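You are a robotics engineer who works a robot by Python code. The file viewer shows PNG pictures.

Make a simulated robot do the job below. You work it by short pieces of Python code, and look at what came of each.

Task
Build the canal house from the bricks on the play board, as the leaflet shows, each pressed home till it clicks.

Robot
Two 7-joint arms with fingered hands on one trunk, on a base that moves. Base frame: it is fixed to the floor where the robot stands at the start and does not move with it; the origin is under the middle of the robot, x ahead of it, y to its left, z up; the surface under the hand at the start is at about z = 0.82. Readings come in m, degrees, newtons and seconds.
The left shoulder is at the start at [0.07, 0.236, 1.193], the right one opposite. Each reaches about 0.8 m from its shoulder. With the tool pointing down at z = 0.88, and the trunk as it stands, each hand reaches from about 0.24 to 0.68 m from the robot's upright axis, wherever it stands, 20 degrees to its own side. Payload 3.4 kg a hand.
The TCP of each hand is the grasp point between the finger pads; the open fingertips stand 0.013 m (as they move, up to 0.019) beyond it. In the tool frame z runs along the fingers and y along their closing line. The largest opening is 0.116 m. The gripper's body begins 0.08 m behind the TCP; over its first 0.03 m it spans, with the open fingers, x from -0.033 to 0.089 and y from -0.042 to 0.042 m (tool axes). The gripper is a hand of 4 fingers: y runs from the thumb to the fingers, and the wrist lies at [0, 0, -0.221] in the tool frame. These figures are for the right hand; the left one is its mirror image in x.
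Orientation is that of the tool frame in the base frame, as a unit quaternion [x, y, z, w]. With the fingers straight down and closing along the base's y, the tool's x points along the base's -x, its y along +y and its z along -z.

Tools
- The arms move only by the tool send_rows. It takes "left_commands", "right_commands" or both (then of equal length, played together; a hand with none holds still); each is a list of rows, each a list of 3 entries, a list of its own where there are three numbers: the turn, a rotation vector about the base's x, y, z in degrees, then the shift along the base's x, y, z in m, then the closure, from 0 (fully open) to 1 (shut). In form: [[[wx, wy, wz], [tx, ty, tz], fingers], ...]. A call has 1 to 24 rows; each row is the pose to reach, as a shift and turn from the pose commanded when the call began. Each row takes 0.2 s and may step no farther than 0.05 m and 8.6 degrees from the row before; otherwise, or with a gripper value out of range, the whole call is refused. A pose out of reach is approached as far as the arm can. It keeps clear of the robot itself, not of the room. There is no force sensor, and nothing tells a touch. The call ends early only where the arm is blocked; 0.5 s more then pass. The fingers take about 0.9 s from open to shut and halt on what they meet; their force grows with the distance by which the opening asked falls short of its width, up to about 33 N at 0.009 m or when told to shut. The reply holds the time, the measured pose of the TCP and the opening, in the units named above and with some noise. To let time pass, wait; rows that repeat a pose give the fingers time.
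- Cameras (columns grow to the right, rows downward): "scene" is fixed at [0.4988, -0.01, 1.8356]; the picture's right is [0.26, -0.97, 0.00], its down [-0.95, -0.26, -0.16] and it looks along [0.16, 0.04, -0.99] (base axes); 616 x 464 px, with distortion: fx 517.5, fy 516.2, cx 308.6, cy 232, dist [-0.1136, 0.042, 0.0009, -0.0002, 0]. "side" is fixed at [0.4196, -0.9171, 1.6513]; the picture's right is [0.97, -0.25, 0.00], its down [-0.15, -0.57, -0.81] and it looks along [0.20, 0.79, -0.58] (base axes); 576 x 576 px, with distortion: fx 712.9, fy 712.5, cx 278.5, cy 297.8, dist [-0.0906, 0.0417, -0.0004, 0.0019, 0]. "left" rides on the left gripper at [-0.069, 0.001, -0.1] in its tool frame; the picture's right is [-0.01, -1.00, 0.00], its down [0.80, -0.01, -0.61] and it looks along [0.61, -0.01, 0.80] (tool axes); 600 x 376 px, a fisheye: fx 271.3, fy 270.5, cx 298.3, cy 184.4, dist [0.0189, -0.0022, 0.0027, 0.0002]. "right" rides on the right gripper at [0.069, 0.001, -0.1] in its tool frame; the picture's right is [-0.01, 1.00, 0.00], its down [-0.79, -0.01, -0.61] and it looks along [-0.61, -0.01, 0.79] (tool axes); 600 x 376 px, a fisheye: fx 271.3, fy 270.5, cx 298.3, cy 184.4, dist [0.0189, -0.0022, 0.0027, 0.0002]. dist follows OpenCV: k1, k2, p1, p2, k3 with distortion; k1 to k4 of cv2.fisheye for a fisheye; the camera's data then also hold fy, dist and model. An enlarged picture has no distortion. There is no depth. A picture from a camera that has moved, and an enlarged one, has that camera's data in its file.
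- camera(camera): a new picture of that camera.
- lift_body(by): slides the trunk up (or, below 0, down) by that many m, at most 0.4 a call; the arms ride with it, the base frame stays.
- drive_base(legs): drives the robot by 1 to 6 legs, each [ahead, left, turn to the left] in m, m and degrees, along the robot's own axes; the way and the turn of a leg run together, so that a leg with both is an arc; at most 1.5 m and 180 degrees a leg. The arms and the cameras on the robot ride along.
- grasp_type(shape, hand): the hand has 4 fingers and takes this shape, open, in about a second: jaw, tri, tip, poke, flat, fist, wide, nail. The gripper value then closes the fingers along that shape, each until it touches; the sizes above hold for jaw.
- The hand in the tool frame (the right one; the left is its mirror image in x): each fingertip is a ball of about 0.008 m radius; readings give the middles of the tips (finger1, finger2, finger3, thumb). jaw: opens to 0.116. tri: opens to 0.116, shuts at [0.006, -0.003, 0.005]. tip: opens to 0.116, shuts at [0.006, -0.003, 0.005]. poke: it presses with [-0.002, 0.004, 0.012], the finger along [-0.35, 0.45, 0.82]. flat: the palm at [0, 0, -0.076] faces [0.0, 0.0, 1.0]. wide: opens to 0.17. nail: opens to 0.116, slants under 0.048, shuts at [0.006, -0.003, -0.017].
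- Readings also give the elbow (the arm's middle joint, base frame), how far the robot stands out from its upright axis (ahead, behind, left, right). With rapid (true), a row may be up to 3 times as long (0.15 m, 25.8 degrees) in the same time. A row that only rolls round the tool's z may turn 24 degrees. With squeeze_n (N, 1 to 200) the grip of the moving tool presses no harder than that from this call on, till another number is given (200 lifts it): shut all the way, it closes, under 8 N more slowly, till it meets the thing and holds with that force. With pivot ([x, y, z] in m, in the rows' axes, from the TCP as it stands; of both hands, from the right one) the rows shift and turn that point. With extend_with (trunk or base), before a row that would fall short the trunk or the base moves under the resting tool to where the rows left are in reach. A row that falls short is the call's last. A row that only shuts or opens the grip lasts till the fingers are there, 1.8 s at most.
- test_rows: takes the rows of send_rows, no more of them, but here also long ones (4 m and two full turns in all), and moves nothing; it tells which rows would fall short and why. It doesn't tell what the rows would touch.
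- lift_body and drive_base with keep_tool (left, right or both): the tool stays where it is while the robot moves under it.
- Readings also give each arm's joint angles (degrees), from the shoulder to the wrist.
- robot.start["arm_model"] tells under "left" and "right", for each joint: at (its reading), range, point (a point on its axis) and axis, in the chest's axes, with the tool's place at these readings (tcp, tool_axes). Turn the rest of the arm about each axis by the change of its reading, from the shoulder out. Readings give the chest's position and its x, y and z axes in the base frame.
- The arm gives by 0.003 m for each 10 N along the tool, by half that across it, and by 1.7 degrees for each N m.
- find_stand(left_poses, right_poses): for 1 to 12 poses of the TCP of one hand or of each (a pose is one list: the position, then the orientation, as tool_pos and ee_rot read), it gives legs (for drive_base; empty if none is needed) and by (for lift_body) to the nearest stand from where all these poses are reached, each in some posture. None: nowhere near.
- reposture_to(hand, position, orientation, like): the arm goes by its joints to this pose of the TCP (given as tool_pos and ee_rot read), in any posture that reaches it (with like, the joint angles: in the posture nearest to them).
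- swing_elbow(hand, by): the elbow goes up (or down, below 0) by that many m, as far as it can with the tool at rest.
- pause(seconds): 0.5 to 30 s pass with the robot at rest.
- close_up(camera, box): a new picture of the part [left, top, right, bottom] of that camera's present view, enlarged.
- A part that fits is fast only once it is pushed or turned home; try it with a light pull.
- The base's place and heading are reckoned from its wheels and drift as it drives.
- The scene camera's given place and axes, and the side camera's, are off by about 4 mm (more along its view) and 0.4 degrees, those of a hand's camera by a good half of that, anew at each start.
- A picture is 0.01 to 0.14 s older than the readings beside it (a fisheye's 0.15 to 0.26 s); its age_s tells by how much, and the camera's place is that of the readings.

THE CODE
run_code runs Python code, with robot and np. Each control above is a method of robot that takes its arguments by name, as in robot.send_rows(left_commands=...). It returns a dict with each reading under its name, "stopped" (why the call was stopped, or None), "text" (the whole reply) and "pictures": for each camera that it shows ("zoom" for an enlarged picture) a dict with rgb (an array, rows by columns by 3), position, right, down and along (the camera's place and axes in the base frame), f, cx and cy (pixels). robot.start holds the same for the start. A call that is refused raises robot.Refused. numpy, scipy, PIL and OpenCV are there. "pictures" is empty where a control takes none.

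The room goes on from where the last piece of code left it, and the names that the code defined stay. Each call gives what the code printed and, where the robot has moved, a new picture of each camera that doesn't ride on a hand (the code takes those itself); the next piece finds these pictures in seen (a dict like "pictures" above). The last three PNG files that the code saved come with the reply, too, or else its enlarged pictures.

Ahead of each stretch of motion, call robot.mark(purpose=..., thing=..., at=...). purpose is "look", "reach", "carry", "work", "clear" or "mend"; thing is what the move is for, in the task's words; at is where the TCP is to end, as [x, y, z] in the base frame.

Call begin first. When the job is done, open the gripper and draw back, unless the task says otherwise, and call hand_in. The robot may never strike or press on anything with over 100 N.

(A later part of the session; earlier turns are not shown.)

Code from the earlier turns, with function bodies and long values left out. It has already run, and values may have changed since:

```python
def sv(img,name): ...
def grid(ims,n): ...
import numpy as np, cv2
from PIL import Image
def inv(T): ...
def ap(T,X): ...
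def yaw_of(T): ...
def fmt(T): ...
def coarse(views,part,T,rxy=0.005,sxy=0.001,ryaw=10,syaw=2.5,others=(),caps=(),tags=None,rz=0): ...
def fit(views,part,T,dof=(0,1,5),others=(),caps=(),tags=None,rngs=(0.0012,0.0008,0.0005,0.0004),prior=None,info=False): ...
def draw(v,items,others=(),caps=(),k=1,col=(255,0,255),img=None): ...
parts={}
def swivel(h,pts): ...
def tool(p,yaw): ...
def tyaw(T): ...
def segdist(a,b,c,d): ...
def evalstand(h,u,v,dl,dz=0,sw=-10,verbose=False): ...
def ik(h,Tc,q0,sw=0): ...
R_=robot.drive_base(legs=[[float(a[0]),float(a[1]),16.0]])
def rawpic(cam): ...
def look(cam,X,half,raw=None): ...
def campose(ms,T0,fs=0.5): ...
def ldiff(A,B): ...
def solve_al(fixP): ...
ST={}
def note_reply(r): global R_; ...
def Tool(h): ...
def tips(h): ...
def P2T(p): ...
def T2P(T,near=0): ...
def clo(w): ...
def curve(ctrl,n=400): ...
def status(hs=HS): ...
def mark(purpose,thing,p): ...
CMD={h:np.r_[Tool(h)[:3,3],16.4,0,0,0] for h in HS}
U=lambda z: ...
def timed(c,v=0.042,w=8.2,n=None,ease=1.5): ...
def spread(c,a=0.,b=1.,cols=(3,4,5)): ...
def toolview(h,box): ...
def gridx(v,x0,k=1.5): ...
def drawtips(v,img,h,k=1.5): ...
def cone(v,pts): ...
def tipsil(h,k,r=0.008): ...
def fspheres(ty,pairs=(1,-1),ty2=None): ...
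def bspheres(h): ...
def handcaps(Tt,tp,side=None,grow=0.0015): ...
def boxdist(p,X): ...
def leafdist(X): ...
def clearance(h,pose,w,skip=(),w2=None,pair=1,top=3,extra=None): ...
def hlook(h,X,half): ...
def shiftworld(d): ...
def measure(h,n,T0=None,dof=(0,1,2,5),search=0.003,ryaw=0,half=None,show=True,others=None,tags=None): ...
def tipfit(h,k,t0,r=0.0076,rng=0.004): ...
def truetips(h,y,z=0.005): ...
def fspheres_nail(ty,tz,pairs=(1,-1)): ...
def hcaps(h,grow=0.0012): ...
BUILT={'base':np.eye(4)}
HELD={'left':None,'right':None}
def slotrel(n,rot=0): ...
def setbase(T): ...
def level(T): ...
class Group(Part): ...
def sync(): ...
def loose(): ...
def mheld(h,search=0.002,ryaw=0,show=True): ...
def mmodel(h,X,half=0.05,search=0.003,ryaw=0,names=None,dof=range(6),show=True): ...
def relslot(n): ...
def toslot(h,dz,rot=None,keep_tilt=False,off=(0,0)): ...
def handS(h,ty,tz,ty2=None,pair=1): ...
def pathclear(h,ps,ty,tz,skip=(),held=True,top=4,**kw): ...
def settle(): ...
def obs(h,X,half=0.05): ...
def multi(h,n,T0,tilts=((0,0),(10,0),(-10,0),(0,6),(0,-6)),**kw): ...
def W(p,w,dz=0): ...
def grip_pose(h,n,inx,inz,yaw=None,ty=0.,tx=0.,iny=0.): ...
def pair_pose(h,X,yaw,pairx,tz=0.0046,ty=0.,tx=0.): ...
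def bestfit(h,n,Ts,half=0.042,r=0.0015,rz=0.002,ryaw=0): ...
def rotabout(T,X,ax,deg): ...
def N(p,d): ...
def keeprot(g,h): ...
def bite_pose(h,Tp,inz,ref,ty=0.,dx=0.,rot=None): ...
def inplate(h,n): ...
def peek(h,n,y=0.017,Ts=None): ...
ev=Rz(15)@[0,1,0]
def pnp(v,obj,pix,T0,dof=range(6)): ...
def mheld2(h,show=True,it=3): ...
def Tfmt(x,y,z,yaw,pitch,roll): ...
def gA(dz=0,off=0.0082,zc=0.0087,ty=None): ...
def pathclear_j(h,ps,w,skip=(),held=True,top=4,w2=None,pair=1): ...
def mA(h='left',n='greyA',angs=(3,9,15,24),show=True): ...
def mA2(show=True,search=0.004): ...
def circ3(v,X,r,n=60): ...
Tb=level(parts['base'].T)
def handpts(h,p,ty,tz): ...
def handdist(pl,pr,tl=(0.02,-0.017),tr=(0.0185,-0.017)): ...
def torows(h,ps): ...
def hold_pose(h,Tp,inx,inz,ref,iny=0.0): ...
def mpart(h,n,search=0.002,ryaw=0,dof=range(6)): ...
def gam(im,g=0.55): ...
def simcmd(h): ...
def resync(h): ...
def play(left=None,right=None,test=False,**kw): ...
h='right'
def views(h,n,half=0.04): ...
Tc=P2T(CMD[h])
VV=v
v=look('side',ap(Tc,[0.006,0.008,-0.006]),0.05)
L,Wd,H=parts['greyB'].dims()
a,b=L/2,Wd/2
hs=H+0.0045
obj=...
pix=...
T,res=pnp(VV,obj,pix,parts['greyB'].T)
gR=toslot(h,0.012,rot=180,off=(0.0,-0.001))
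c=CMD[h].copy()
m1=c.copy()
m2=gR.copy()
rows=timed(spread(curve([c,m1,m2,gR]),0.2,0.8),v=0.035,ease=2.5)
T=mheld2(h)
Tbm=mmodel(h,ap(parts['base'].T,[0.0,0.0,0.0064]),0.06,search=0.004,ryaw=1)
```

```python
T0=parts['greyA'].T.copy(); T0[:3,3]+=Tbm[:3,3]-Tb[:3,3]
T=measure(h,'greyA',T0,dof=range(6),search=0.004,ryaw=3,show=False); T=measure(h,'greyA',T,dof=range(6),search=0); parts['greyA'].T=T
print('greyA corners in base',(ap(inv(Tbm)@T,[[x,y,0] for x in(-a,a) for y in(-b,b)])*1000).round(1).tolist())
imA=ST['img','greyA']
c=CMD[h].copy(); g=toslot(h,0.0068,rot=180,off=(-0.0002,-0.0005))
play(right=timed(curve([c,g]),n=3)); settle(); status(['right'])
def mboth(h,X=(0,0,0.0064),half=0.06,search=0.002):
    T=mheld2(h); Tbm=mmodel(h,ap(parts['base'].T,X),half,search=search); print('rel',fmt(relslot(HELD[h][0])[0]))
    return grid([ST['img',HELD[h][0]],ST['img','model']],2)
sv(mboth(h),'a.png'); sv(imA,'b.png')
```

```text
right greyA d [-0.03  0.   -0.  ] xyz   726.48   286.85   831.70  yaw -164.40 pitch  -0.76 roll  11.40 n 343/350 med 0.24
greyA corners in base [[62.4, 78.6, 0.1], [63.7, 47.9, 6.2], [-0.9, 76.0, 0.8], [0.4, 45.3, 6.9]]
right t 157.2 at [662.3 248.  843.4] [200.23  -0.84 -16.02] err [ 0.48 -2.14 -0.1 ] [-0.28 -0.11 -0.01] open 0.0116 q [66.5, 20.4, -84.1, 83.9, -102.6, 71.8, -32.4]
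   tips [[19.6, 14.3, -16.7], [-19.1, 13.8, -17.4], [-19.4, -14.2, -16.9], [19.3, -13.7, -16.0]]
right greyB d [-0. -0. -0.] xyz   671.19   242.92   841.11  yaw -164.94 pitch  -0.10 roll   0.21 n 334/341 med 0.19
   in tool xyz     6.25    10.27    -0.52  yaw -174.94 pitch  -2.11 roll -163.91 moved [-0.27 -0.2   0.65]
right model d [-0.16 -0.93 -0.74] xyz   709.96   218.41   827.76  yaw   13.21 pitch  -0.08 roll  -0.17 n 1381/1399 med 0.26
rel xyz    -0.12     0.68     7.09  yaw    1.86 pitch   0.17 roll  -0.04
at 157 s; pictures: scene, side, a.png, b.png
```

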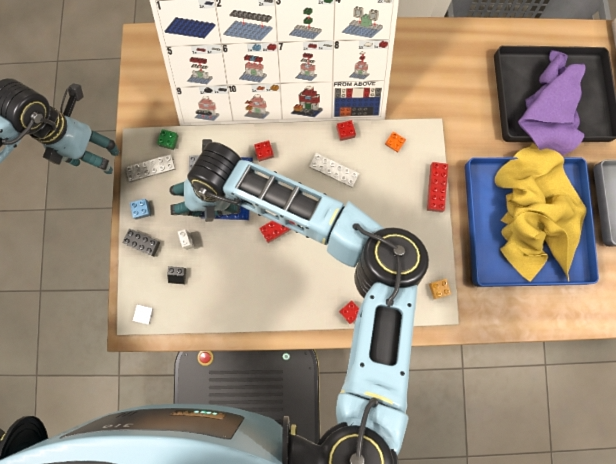

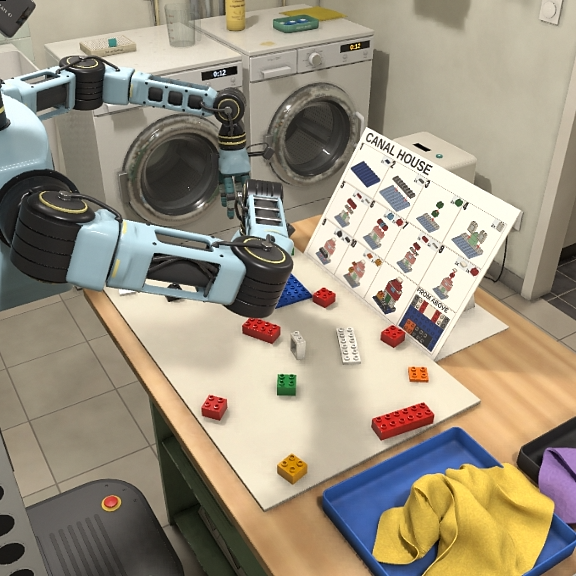

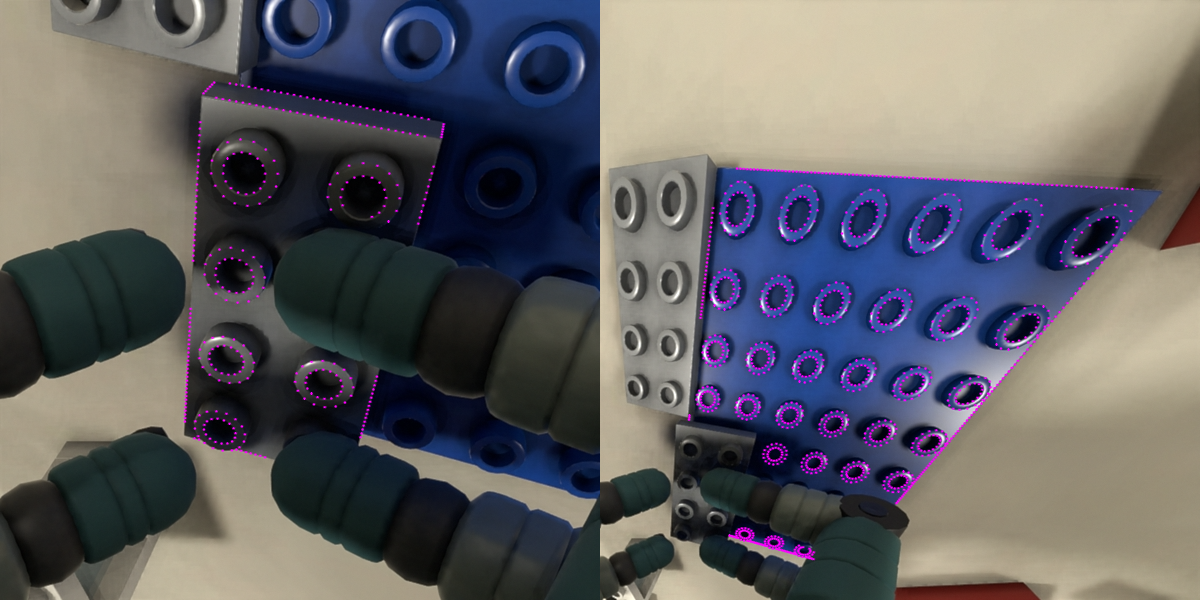

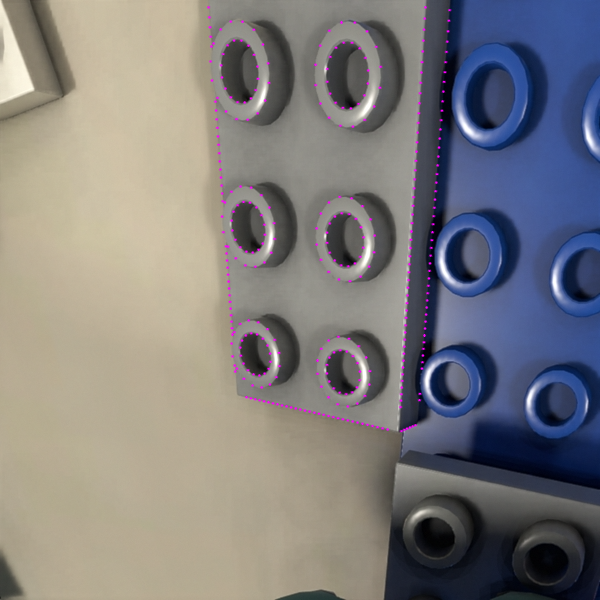

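```python
c=CMD[h].copy(); g1=toslot(h,0.0058,rot=180,off=(-0.0002,0.0002)); g2=toslot(h,0.0025,rot=180,off=(-0.0002,0.0002))
play(right=np.vstack([timed(curve([c,g1]),n=2),timed(curve([g1,g2]),n=2)])); settle(); status(['right'])
sv(mboth(h),'a.png')
```

```text
right t 159.7 at [662.5 248.7 838.7] [198.28  -0.4  -15.99] err [ 0.33 -1.18 -0.24] [-0.37  0.14  0.05] open 0.0116 q [66.1, 20.5, -84.5, 84.0, -103.8, 70.8, -30.2]
   tips [[19.4, 14.3, -17.7], [-18.9, 11.8, -18.3], [-19.4, -14.2, -16.9], [19.3, -13.7, -16.0]]
right greyB d [-0.11 -0.54  0.08] xyz   669.46   240.90   835.23  yaw -165.34 pitch  -2.08 roll   0.79 n 227/362 med 0.48
   in tool xyz     4.10    11.47     0.50  yaw -175.74 pitch   0.37 roll -163.25 moved [-2.15  1.2   1.02]
right model d [-1.72 -3.37  0.22] xyz   708.24   215.04   827.98  yaw   14.65 pitch   0.20 roll   0.01 n 1372/1397 med 0.27
rel xyz     1.01     2.84     0.72  yaw    0.00 pitch   1.87 roll  -0.80
at 162 s; pictures: scene, side, a.png
```

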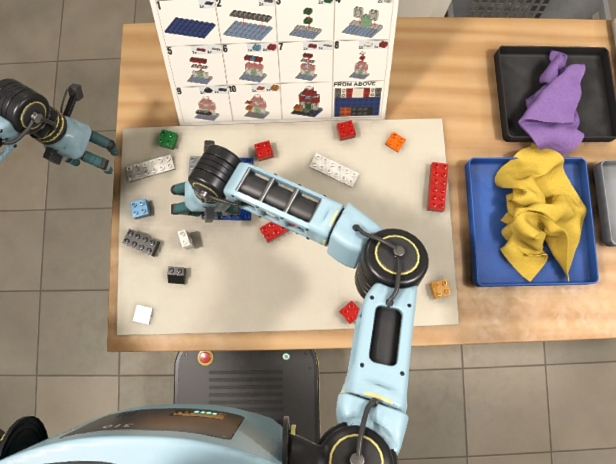

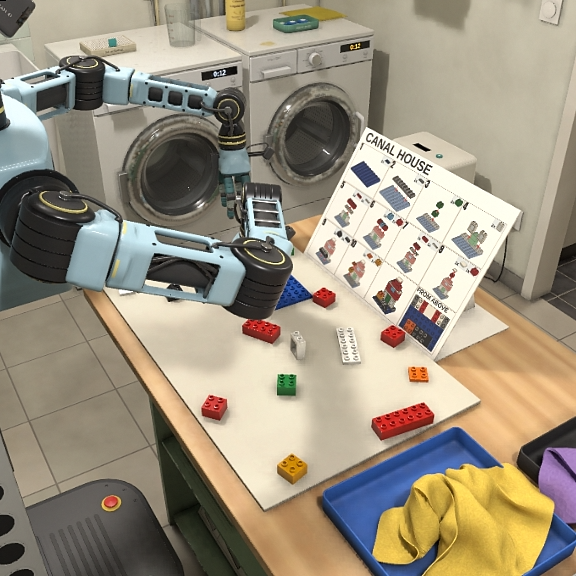

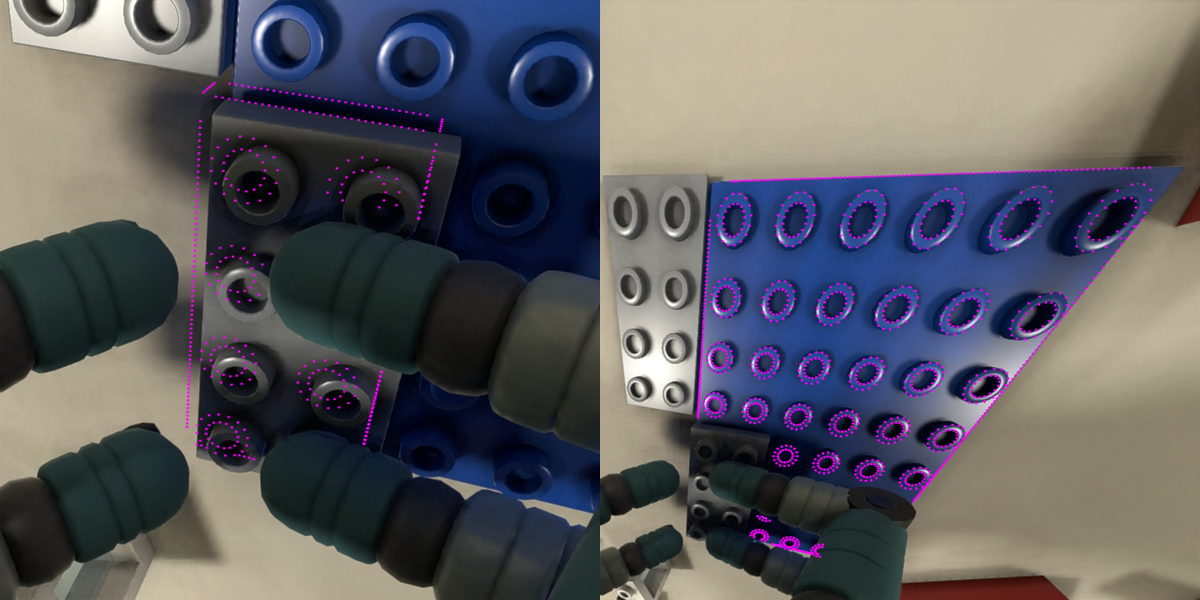

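```python
Tbm=mmodel(h,ap(parts['base'].T,(0,0,0.0064)),0.06,search=0.003)
def fitslot(h,n,rot,dzs=(0.0,0.002,0.004),half=0.045,show=True,dof=range(6)):
    Ts=parts['base'].T@slotrel(n,rot); v=hlook(h,Ts[:3,3]+[0,0,parts[n].dims()[2]*0.7],half); caps=hcaps(h); res=[]
    oth=[parts[m] for m in parts if m!=n]
    for dz in dzs:
        T=Ts.copy(); T[2,3]+=dz
        T=coarse([v],parts[n],T,rxy=0.0015,sxy=0.00075,rz=0,ryaw=0,syaw=1.0,others=oth,caps=caps)
        for i in range(2): T,st,ms=fit([v],parts[n],T,dof=dof,others=oth,caps=caps,info=True)
        res.append((st['n']/(0.2+st['med']),T,st))
    sc,T,st=max(res,key=lambda x:x[0]); parts[n].T=T; ST['img',n]=draw(v,[(parts[n],T)],oth,caps)
    if show: print(n,'rel',fmt(relslot(n)[0]),'n %d/%d med %.2f'%(st['n'],st['nvis'],st['med']))
    return T
T=fitslot(h,'greyB',180); print('tips in part',(ap(inv(T)@P2T(CMD[h]),tips(h))*1000).round(1).tolist())
sv(grid([ST['img','greyB'],ST['img','model']],2),'a.png')
```

```text
right model d [-0.24 -1.54  0.01] xyz   708.00   213.49   827.99  yaw   15.52 pitch   0.21 roll   0.04 n 1370/1403 med 0.27
greyB rel xyz     0.06    -0.43     3.89  yaw    0.29 pitch   0.68 roll   1.48 n 281/286 med 0.30
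tips in part [[-17.8, 1.5, 13.7], [20.6, 1.1, 14.7], [22.4, -24.4, 19.9], [-16.3, -26.0, 19.0]]
at 167 s; pictures: a.png
```

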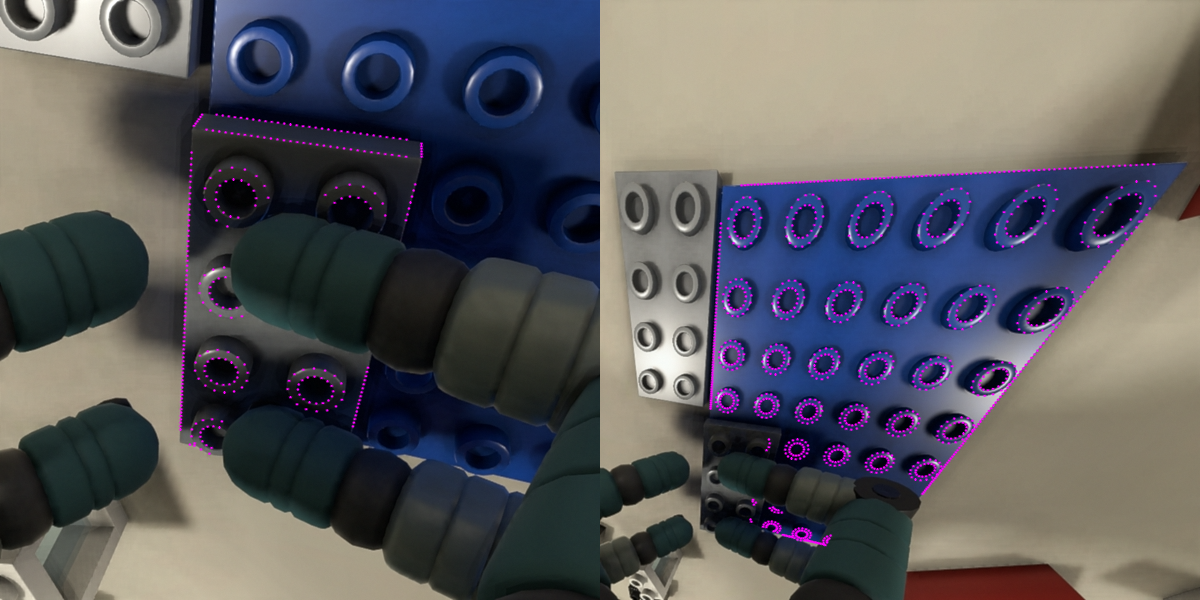

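```python
c=CMD[h].copy(); p=c.copy(); p[2]-=0.009
mark('work','grey 2x4 plate',p)
play(right=timed(curve([c,p]),n=4)); settle(); status(['right'])
Tb0=parts['base'].T.copy(); Tb0[2,3]-=0.004; setbase(Tb0)
Tbm=mmodel(h,ap(parts['base'].T,(0,0,0.0064)),0.06,search=0.005,ryaw=2)
T=fitslot(h,'greyB',180); print('tips in part',(ap(inv(T)@P2T(CMD[h]),tips(h))*1000).round(1).tolist())
sv(grid([ST['img','greyB'],ST['img','model']],2),'a.png')
```

```text
right t 168.2 at [663.1 247.3 833.5] [198.14  -0.27 -15.63] err [ 0.94 -2.6   3.63] [-0.52  0.28  0.41] open 0.0115 q [65.7, 20.1, -84.8, 83.3, -104.3, 70.4, -30.3]
   tips [[18.5, 11.4, -21.7], [-18.9, 10.4, -21.0], [-19.4, -14.2, -16.9], [19.3, -13.7, -16.0]]
right model d [-0.35  0.63 -0.46] xyz   707.64   214.12   823.53  yaw   15.84 pitch   0.36 roll   0.23 n 1392/1435 med 0.28
greyB rel xyz     0.01    -0.11     3.40  yaw    0.09 pitch  -0.10 roll   1.61 n 268/275 med 0.31
tips in part [[-17.3, 0.6, 13.9], [20.1, 1.2, 13.7], [21.8, -23.6, 15.8], [-16.9, -25.2, 14.5]]
at 168 s; pictures: scene, side, a.png
```

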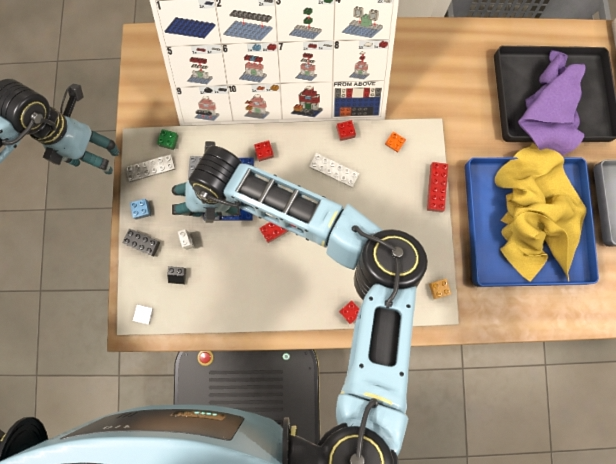

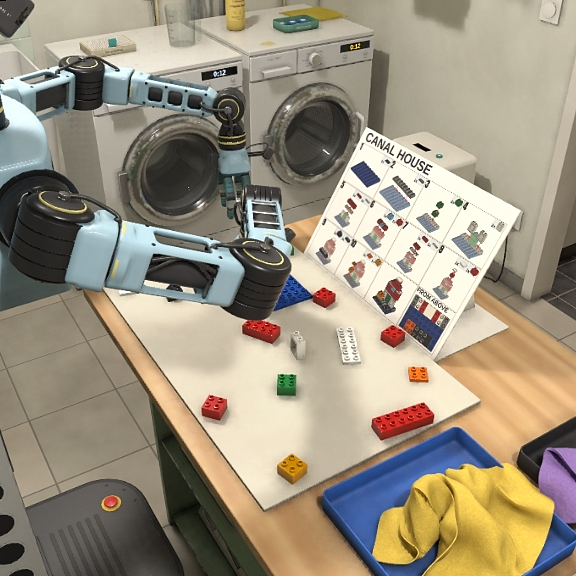

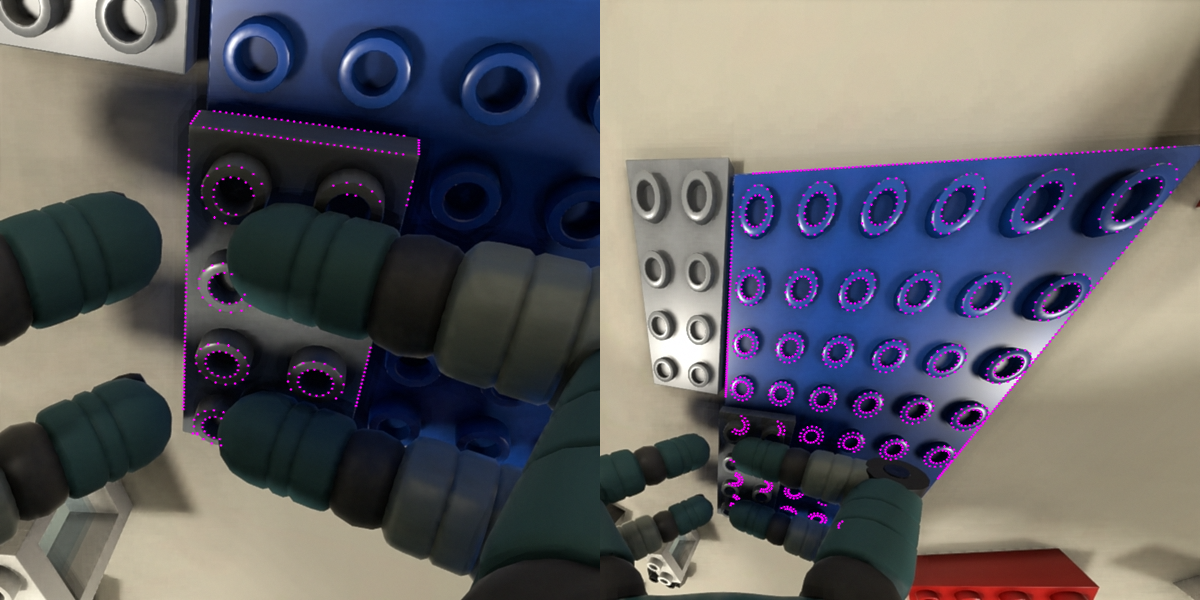

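```python
def pressstep(h,n,rot,dz,rows=3,X=(0,0,0.0064)):
    c=CMD[h].copy(); p=c.copy(); p[2]-=dz
    z0=R_[h+'_tool_pos'][2]
    play(**{h:timed(curve([c,p]),n=rows)}); settle(); status([h])
    Tb0=parts['base'].T.copy(); Tb0[2,3]-=dz-(z0-R_[h+'_tool_pos'][2]); setbase(Tb0)
    mmodel(h,ap(parts['base'].T,X),0.06,search=0.004,ryaw=2)
    T=fitslot(h,n,rot); print('tips in part',(ap(inv(T)@P2T(CMD[h]),tips(h))*1000).round(1).tolist())
    return grid([ST['img',n],ST['img','model']],2)
sv(pressstep(h,'greyB',180,0.008),'a.png')
```

```text
right t 169.7 at [663.1 246.5 829.4] [ 1.9827e+02 -9.0000e-02 -1.5680e+01] err [ 1.   -3.41  7.53] [-0.38  0.46  0.36] open 0.0117 q [65.3, 19.9, -85.1, 82.5, -104.5, 69.9, -30.8]
   tips [[19.3, 9.9, -23.3], [-19.6, 8.1, -24.4], [-19.4, -14.2, -16.9], [19.3, -13.7, -16.0]]
right model d [ 0.02  0.54 -0.36] xyz   707.66   214.66   821.07  yaw   15.74 pitch   0.51 roll   0.34 n 1431/1494 med 0.29
greyB rel xyz     0.01     0.05     1.91  yaw    0.12 pitch  -0.06 roll   5.81 n 247/261 med 0.41
tips in part [[-17.8, -0.6, 11.7], [21.1, -0.3, 13.3], [22.0, -23.5, 9.8], [-16.6, -25.0, 8.5]]
at 170 s; pictures: scene, side, a.png
```

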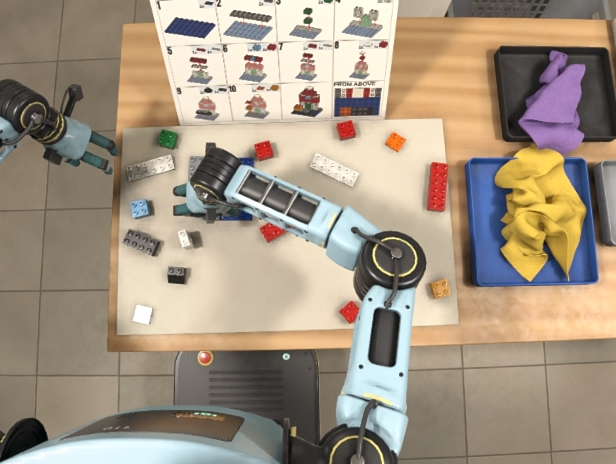

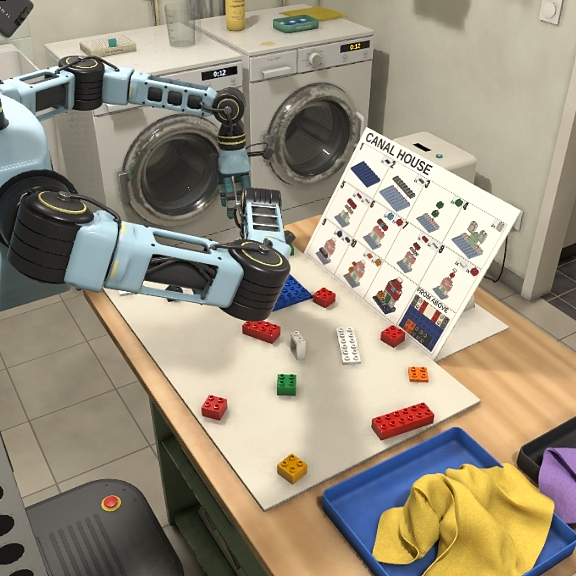

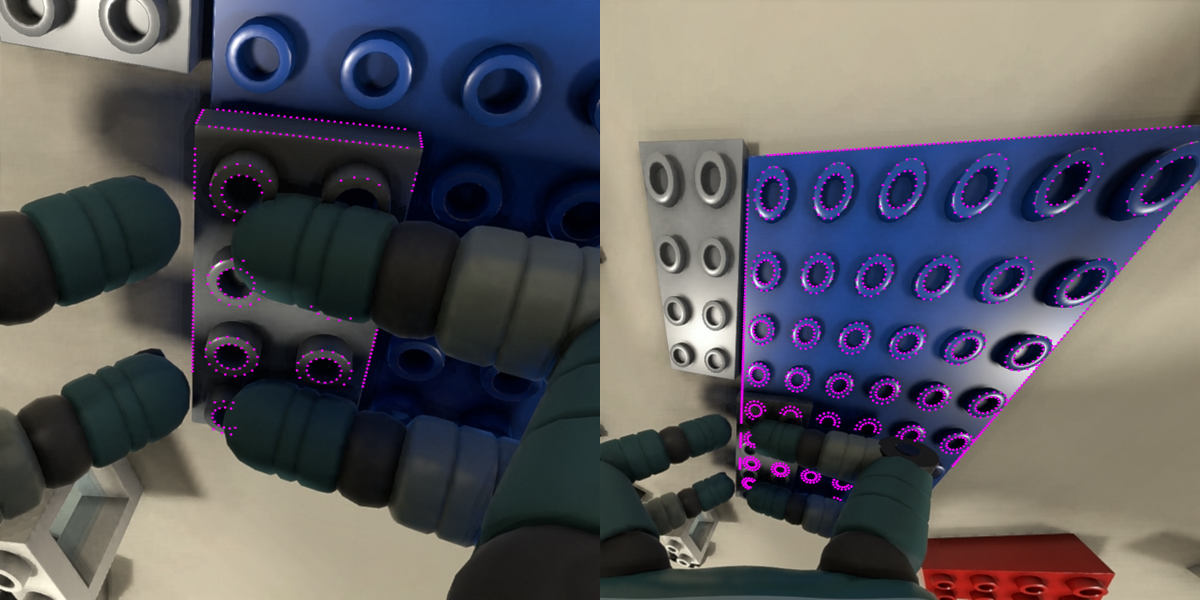

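```python
c=CMD[h].copy(); Tc=P2T(c); piv_t=np.array([0,0.009,-0.0235+0.008]); piv=ap(Tc,piv_t)
p=c.copy(); p[5]=-3; p[:3]+=piv-ap(P2T(p),piv_t); p[2]-=0.001; p[:3]+=0.0015*ev
mid=c.copy(); mid[5]=(c[5]+p[5])/2; mid[:3]+=piv-ap(P2T(mid),piv_t)
print(pathclear(h,[p],0.014,-0.017,held=False))
play(right=timed(curve([c,mid,p]),n=4)); settle(); status([h])
mmodel(h,ap(parts['base'].T,(0,0,0.0064)),0.06,search=0.005,ryaw=2)
T=fitslot(h,'greyB',180); print('tips in part',(ap(inv(T)@P2T(CMD[h]),tips(h))*1000).round(1).tolist())
sv(grid([ST['img','greyB'],ST['img','model']],2),'a.png')
```

```text
{'base': -5.3, 'greyA': 13.7, 'winA': 23.7, 'lblue': 49.4}
right t 171.6 at [662.9 245.6 824.8] [198.29  -0.4   -2.84] err [ 0.2  -2.81  6.53] [-0.36  0.14  0.16] open 0.0126 q [69.2, 11.2, -89.7, 75.7, -107.4, 79.1, -26.4]
   tips [[18.8, 11.4, -22.2], [-18.7, 11.1, -23.8], [-19.4, -14.2, -16.9], [19.3, -13.7, -16.0]]
right model d [ 0.04 -0.09  0.75] xyz   707.70   214.58   821.81  yaw   15.60 pitch   0.08 roll   0.12 n 1517/1578 med 0.31
greyB rel xyz     0.32    -0.09     0.66  yaw   -0.08 pitch  -0.32 roll   0.16 n 266/274 med 0.35
tips in part [[-17.1, -1.3, 10.6], [20.3, 0.5, 12.8], [22.5, -25.0, 7.1], [-16.2, -26.7, 5.6]]
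at 172 s; pictures: scene, side, a.png
```

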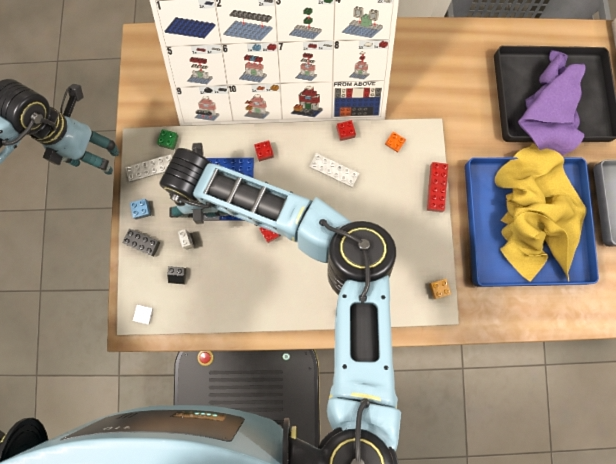

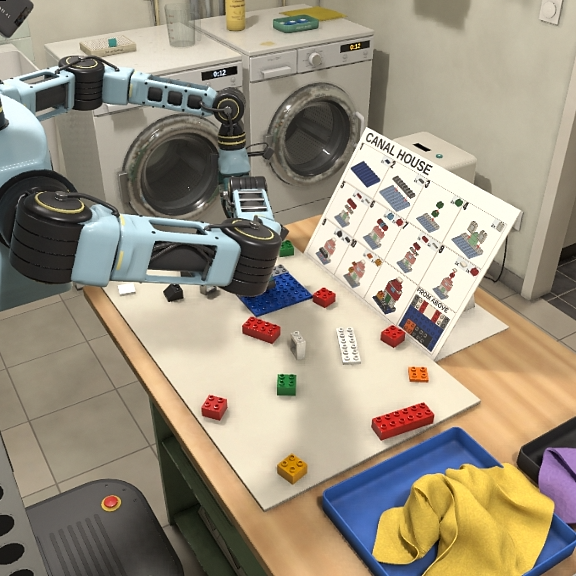

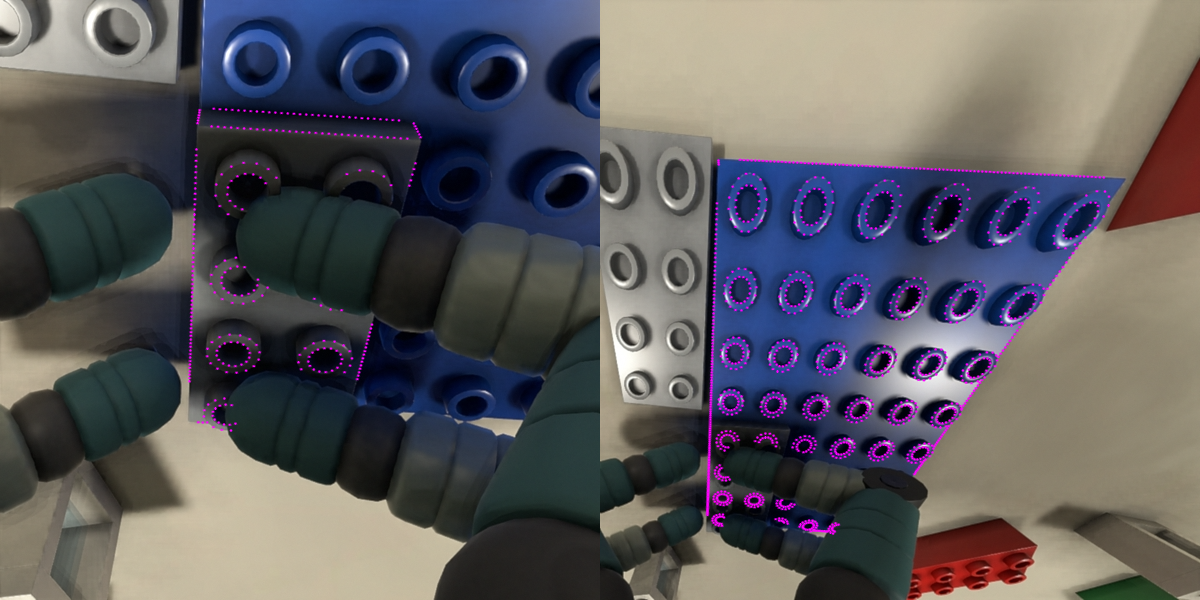

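```python
c=CMD[h].copy(); p=c.copy(); p[2]+=0.018
mark('clear','grey 2x4 plate',p)
play(right=timed(curve([c,p]),n=4)); settle(); status([h])
Tb0=parts['base'].T.copy(); Tb0[2,3]=0.828; setbase(Tb0)
mmodel(h,ap(parts['base'].T,(0,0,0.0064)),0.06,search=0.005,ryaw=2)
T=fitslot(h,'greyB',180); print('tips in part',(ap(inv(T)@P2T(CMD[h]),tips(h))*1000).round(1).tolist())
sv(grid([ST['img','greyB'],ST['img','model']],2),'a.png')
```

```text
right t 173.4 at [662.9 247.2 836.7] [198.39  -0.47  -3.02] err [ 0.21 -1.16  0.34] [-0.26  0.08 -0.02] open 0.0115 q [70.2, 12.1, -89.0, 77.8, -106.7, 80.2, -25.5]
   tips [[18.4, 15.2, -15.6], [-18.1, 13.6, -17.9], [-19.4, -14.2, -16.9], [19.3, -13.7, -16.0]]
right model d [ 1.47 -1.94  5.06] xyz   709.17   212.63   833.06  yaw   16.54 pitch  -0.06 roll   2.00 n 1238/1582 med 0.63
greyB rel xyz     0.46    -0.25    -0.79  yaw    0.12 pitch  -2.44 roll  -4.52 n 264/270 med 0.33
tips in part [[-16.8, -0.2, 10.5], [19.6, -0.2, 14.8], [21.8, -27.9, 16.6], [-16.7, -28.9, 13.6]]
at 173 s; pictures: scene, side, a.png
```

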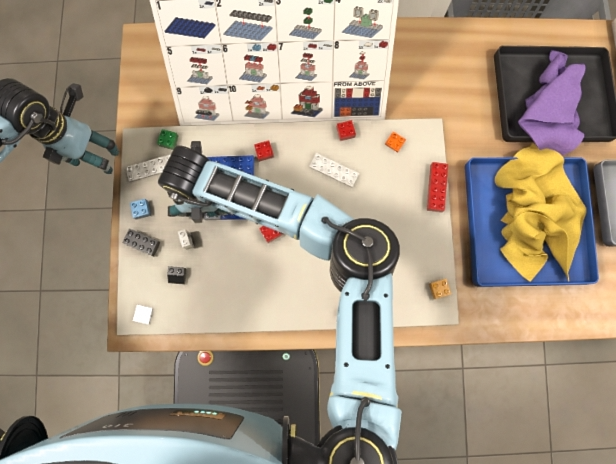

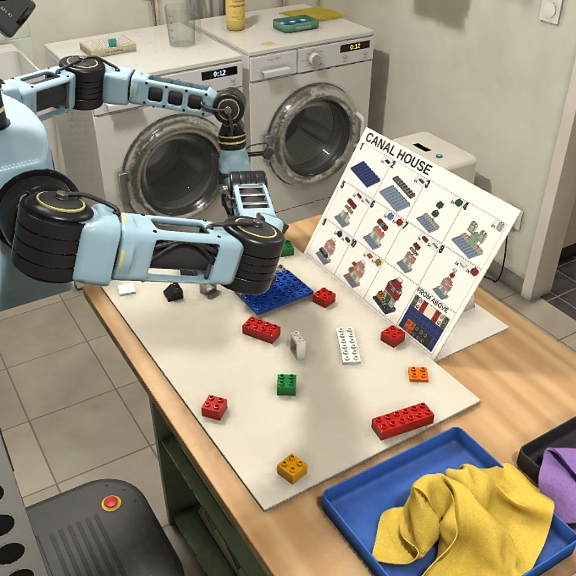

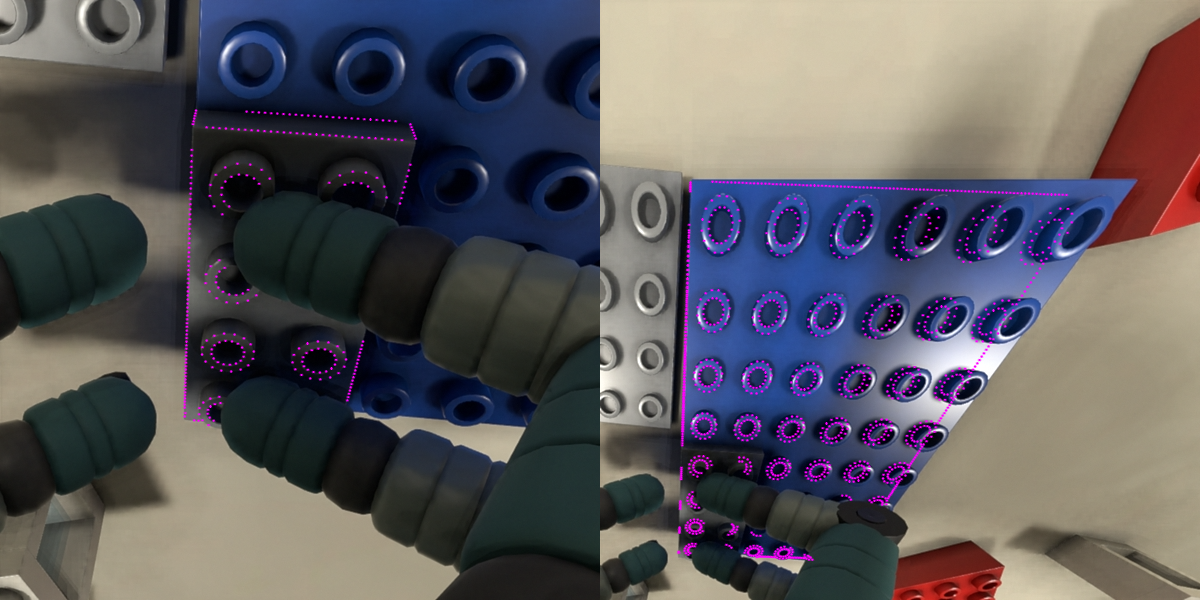

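```python
def rollabout(c,piv_t,tx,dz=0.0,n=6):
    piv=ap(P2T(c),piv_t); out=[]
    for s in np.linspace(0,1,n+1):
        p=c.copy(); p[5]=c[5]+s*(tx-c[5]); p[:3]+=piv-ap(P2T(p),piv_t); p[2]+=dz*min(1,s*2); out.append(p)
    return np.array(out)
Tb0=level(parts['base'].T); Tb0[:3,3]=[0.7077,0.2140,0.8282]; setbase(Tb0); BUILT['greyB']=slotrel('greyB',180); setbase(Tb0); HELD[h]=None
c=CMD[h].copy(); cs=rollabout(c,np.array([0,0.014,-0.0165]),-27,dz=-0.006)
print(pathclear(h,cs[-1:],0.014,-0.017,held=False,top=6))
S=fspheres_nail(0.014,-0.017,(1,)); X=ap(inv(Tb0)@P2T(cs[-1]),S[:18,:3]); print(np.c_[X*1000,S[:18,3]*1000].round(1)[[0,3,5,8,11,14]])
mark('clear','grey 2x4 plate',cs[-1])
play(right=timed(curve(cs),w=6)); settle(); status([h])
def mstate(h,search=0.005):
    mmodel(h,ap(parts['base'].T,(0,0,0.0064)),0.06,search=search,ryaw=2,names=['base'],show=False); mmodel(h,ap(parts['base'].T,(0,0,0.0064)),0.06,search=0,names=['base'])
mstate(h); T=fitslot(h,'greyB',180,dzs=(0,0.002)); print('tips in part',(ap(inv(T)@P2T(CMD[h]),tips(h))*1000).round(1).tolist())
sv(grid([ST['img','greyB'],ST['img','model']],2),'a.png')
```

```text
{'greyB': -6.2, 'base': 0.0, 'greyA': 20.2, 'winA': 27.7, 'red4': 43.8, 'redA': 69.9}
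[[-13.6  31.4  18.1   8. ]
 [-13.1  18.6  20.1   8.3]
 [-12.8  10.   21.4   8.5]
 [-12.2  -4.8  23.7   9.3]
 [-11.7 -19.6  26.   10. ]
 [-11.6 -16.9  45.1  10.4]]
right t 175.6 at [660.2 250.9 840.1] [198.29  -0.47 -26.4 ] err [-0.94 -2.34  2.34] [-0.36  0.08  0.6 ] open 0.0111 q [61.5, 25.5, -80.7, 86.3, -99.8, 63.2, -36.4]
   tips [[18.7, 13.0, -16.7], [-17.9, 12.6, -17.6], [-19.4, -14.2, -16.9], [19.3, -13.7, -16.0]]
right model d [-0.  0.  0.] xyz   710.20   214.11   826.03  yaw   17.40 pitch   0.28 roll   0.72 n 1270/1295 med 0.22
greyB rel xyz    -0.09    -0.14     0.24  yaw    0.08 pitch   0.10 roll   0.29 n 262/269 med 0.32
tips in part [[-16.1, -1.7, 13.4], [20.5, -0.9, 14.5], [22.5, -25.3, 25.6], [-16.2, -26.0, 24.4]]
at 176 s; pictures: scene, side, a.png
```

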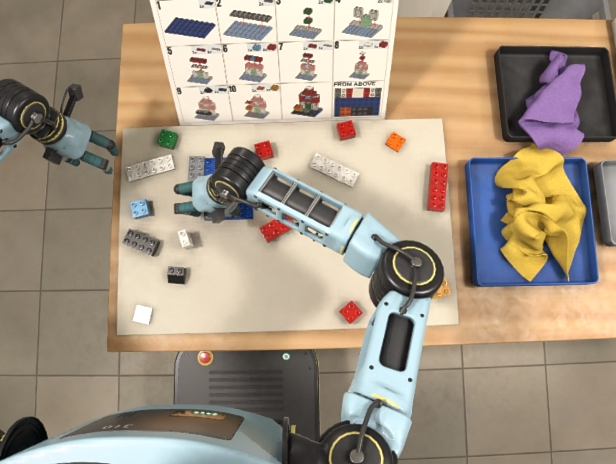

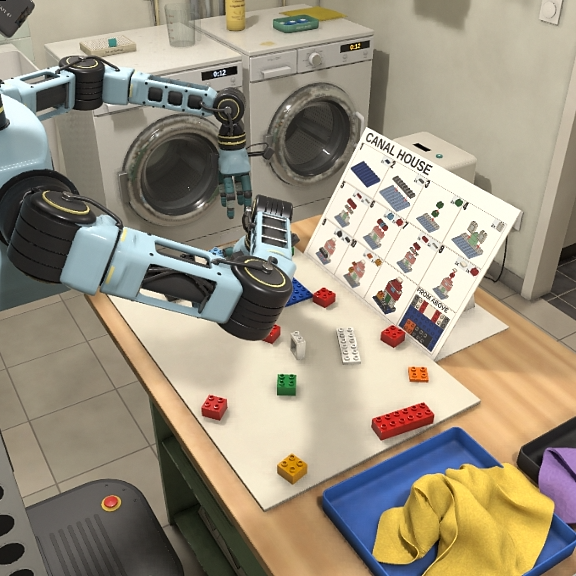

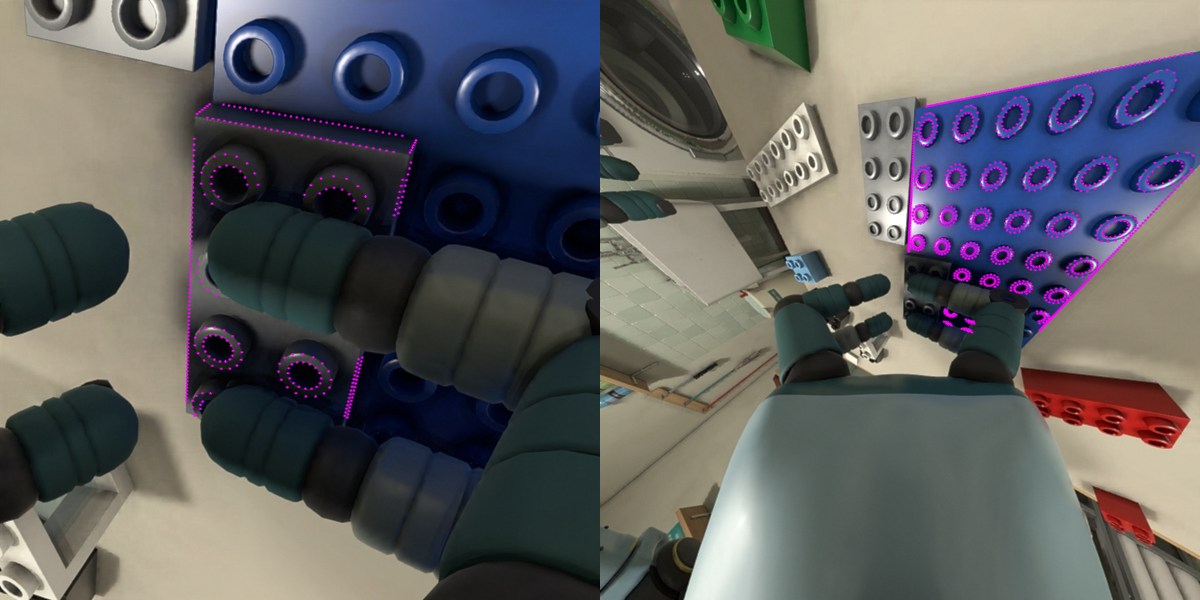

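```python
c=CMD[h].copy(); cs1=rollabout(c,np.array([0,0.013,-0.017]),-35,dz=-0.001,n=3); cs2=rollabout(cs1[-1],np.array([0,0.056,-0.0478]),-47,dz=-0.003,n=4)
cs=np.vstack([cs1,cs2[1:]]); print(pathclear(h,cs[-1:],0.014,-0.017,held=False,top=6))
X=ap(inv(parts['base'].T)@P2T(cs[-1]),S[:18,:3]); print(np.c_[X*1000,S[:18,3]*1000].round(1)[[0,3,5,8,11,14]])
play(right=timed(curve(cs),w=5)); settle(); status([h])
Tb0=parts['base'].T.copy(); mstate(h); T=fitslot(h,'greyB',180,dzs=(0,0.002)); print('tips in part',(ap(inv(T)@P2T(CMD[h]),tips(h))*1000).round(1).tolist())
sv(grid([ST['img','greyB'],ST['img','model']],2),'a.png')
```

```text
{'base': -3.4, 'greyB': -1.2, 'greyA': 23.1, 'winA': 35.6, 'red4': 41.4, 'redA': 62.3}
[[-15.6  31.8  26.6   8. ]
 [-15.3  19.   24.2   8.3]
 [-15.1  10.4  22.6   8.5]
 [-14.8  -4.3  19.9   9.3]
 [-14.5 -19.   17.1  10. ]
 [-14.3 -22.7  36.1  10.4]]
right t 177.7 at [662.8 251.7 855.3] [198.46  -0.64 -45.57] err [ 1.83 -2.55  3.46] [-0.2  -0.09  1.43] open 0.0115 q [52.0, 32.1, -71.5, 86.7, -85.1, 53.6, -54.8]
   tips [[19.4, 13.1, -18.8], [-19.6, 13.9, -16.9], [-19.4, -14.2, -16.9], [19.3, -13.7, -16.0]]
right model d [ 0.   -0.   -0.02] xyz   707.69   215.83   823.78  yaw   17.31 pitch   0.25 roll   1.87 n 1148/1186 med 0.26
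greyB rel xyz    -0.06     0.11     1.70  yaw   -0.06 pitch  -0.15 roll   6.58 n 233/241 med 0.24
tips in part [[-18.8, 0.2, 22.2], [20.2, 0.6, 20.6], [20.3, -21.4, 38.1], [-18.3, -22.5, 36.7]]
at 178 s; pictures: scene, side, a.png
```

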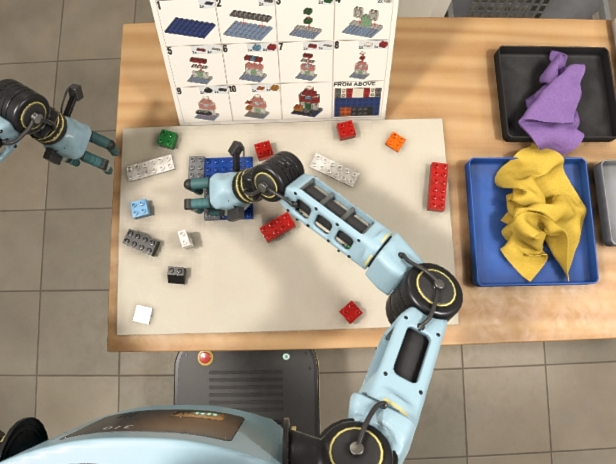

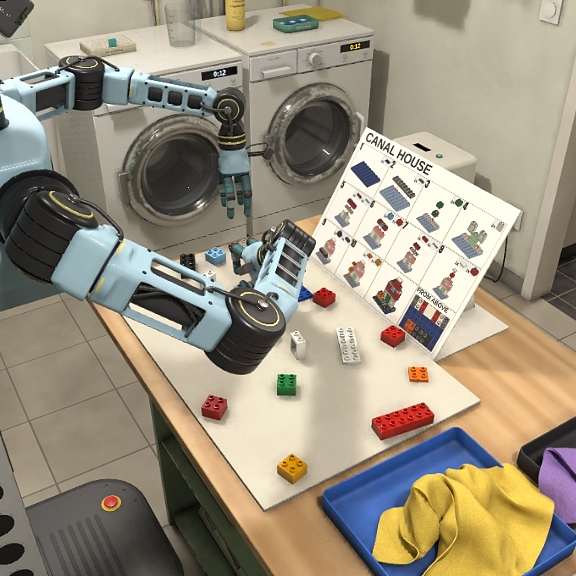

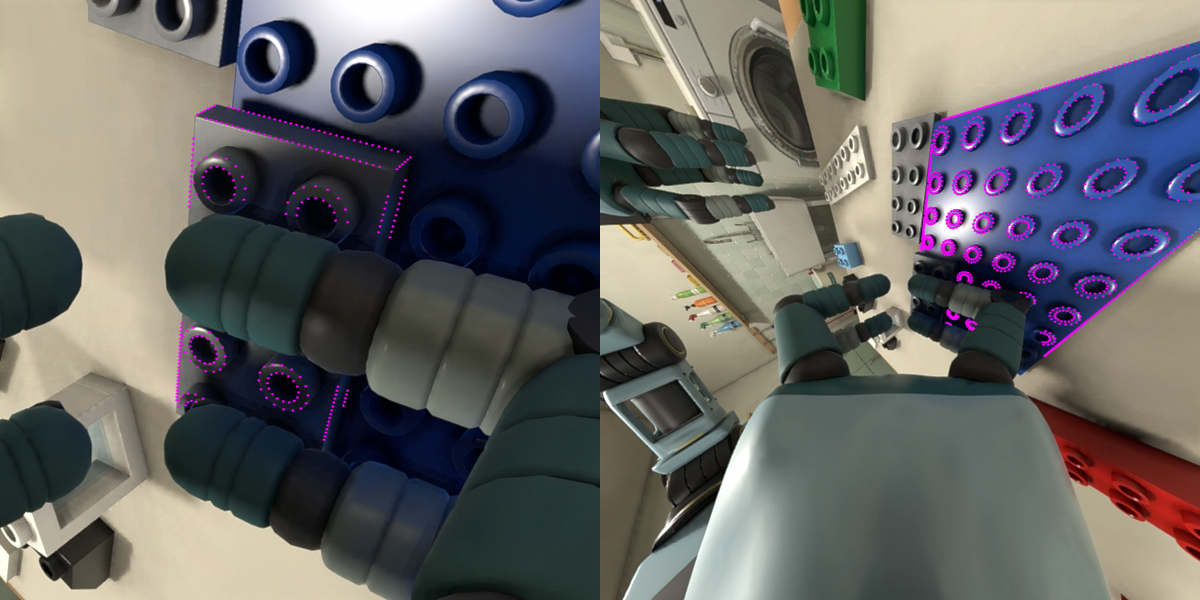

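```python
Tb0=level(parts['base'].T); Tb0[:3,3]=[0.7085,0.2140,0.8282]; setbase(Tb0)
def presspose(h,X,yaw,dz=0.0,ty=0.0,tx=0.0,pairx=0.0,w=0.0):
    """shut jaw with the fingertip balls' undersides dz above world point X"""
    p=pair_pose(h,np.array(X)+[0,0,0.008+dz],yaw,pairx,ty=ty,tx=tx); p[6]=clo(w) if w else 1.0; return p
X=ap(Tb0,[-0.032,0.033,0.0128]); yb=yaw_of(Tb0)
ph=presspose(h,X,yb+180,dz=0.013); c=CMD[h].copy(); top=ph.copy(); top[2]=0.884; top[6]=c[6]; top[5]=-8; m=c.copy(); m[2]=0.880
rows=timed(spread(curve([c,m,top]),0.15,1.0)); print(len(rows),pathclear(h,rows,0.014,-0.017))
mark('mend','grey 2x4 plate',presspose(h,X,yb+180))
play(right=rows)
r=robot.grasp_type(shape='jaw',hand=h); CMD[h][6]=0; note_reply(r)
c=CMD[h].copy(); m=ph.copy(); m[2]=c[2]; 
rows=timed(spread(curve([c,m,ph]),0,0.6,cols=(3,4,5,6)),n=6); print(pathclear_j(h,rows,0.06))
play(right=rows,squeeze_n=25); settle(); status([h])
mstate(h); T=fitslot(h,'greyB',180,dzs=(0,0.002)); print('tips in part',(ap(inv(T)@P2T(CMD[h]),tips(h))*1000).round(1).tolist())
sv(grid([ST['img','greyB'],ST['img','model']],2),'a.png')
```

```text
7 {'base': 3.0, 'greyB': 5.4, 'greyA': 26.9, 'winA': 37.4}
{'base': 14.6, 'greyB': 21.6, 'greyA': 23.1, 'board': 24.1}
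right t 183.1 at [666.9 234.7 866.1] [ 1.9717e+02  1.6000e-01 -2.2000e-01] err [-1.24 -1.23 -0.48] [-0.14  0.16 -0.22] open 0.0211 q [74.0, 13.6, -88.7, 81.5, -105.2, 84.9, -22.5]
   tips [[18.5, 20.7, 5.2], [-18.8, 23.6, 4.7], [-19.2, -21.7, 4.9], [19.6, -16.9, 5.6]]
right model d [-0.01  0.01  0.04] xyz   710.47   213.65   827.87  yaw   17.18 pitch   0.08 roll  -0.31 n 1238/1250 med 0.32
greyB rel xyz     0.09     0.10     2.24  yaw   -0.03 pitch  -0.12 roll   6.82 n 401/463 med 0.24
tips in part [[-16.6, 16.0, 27.0], [20.7, 18.9, 27.9], [21.2, -26.1, 22.5], [-17.6, -21.3, 22.3]]
at 184 s; pictures: scene, side, a.png
```

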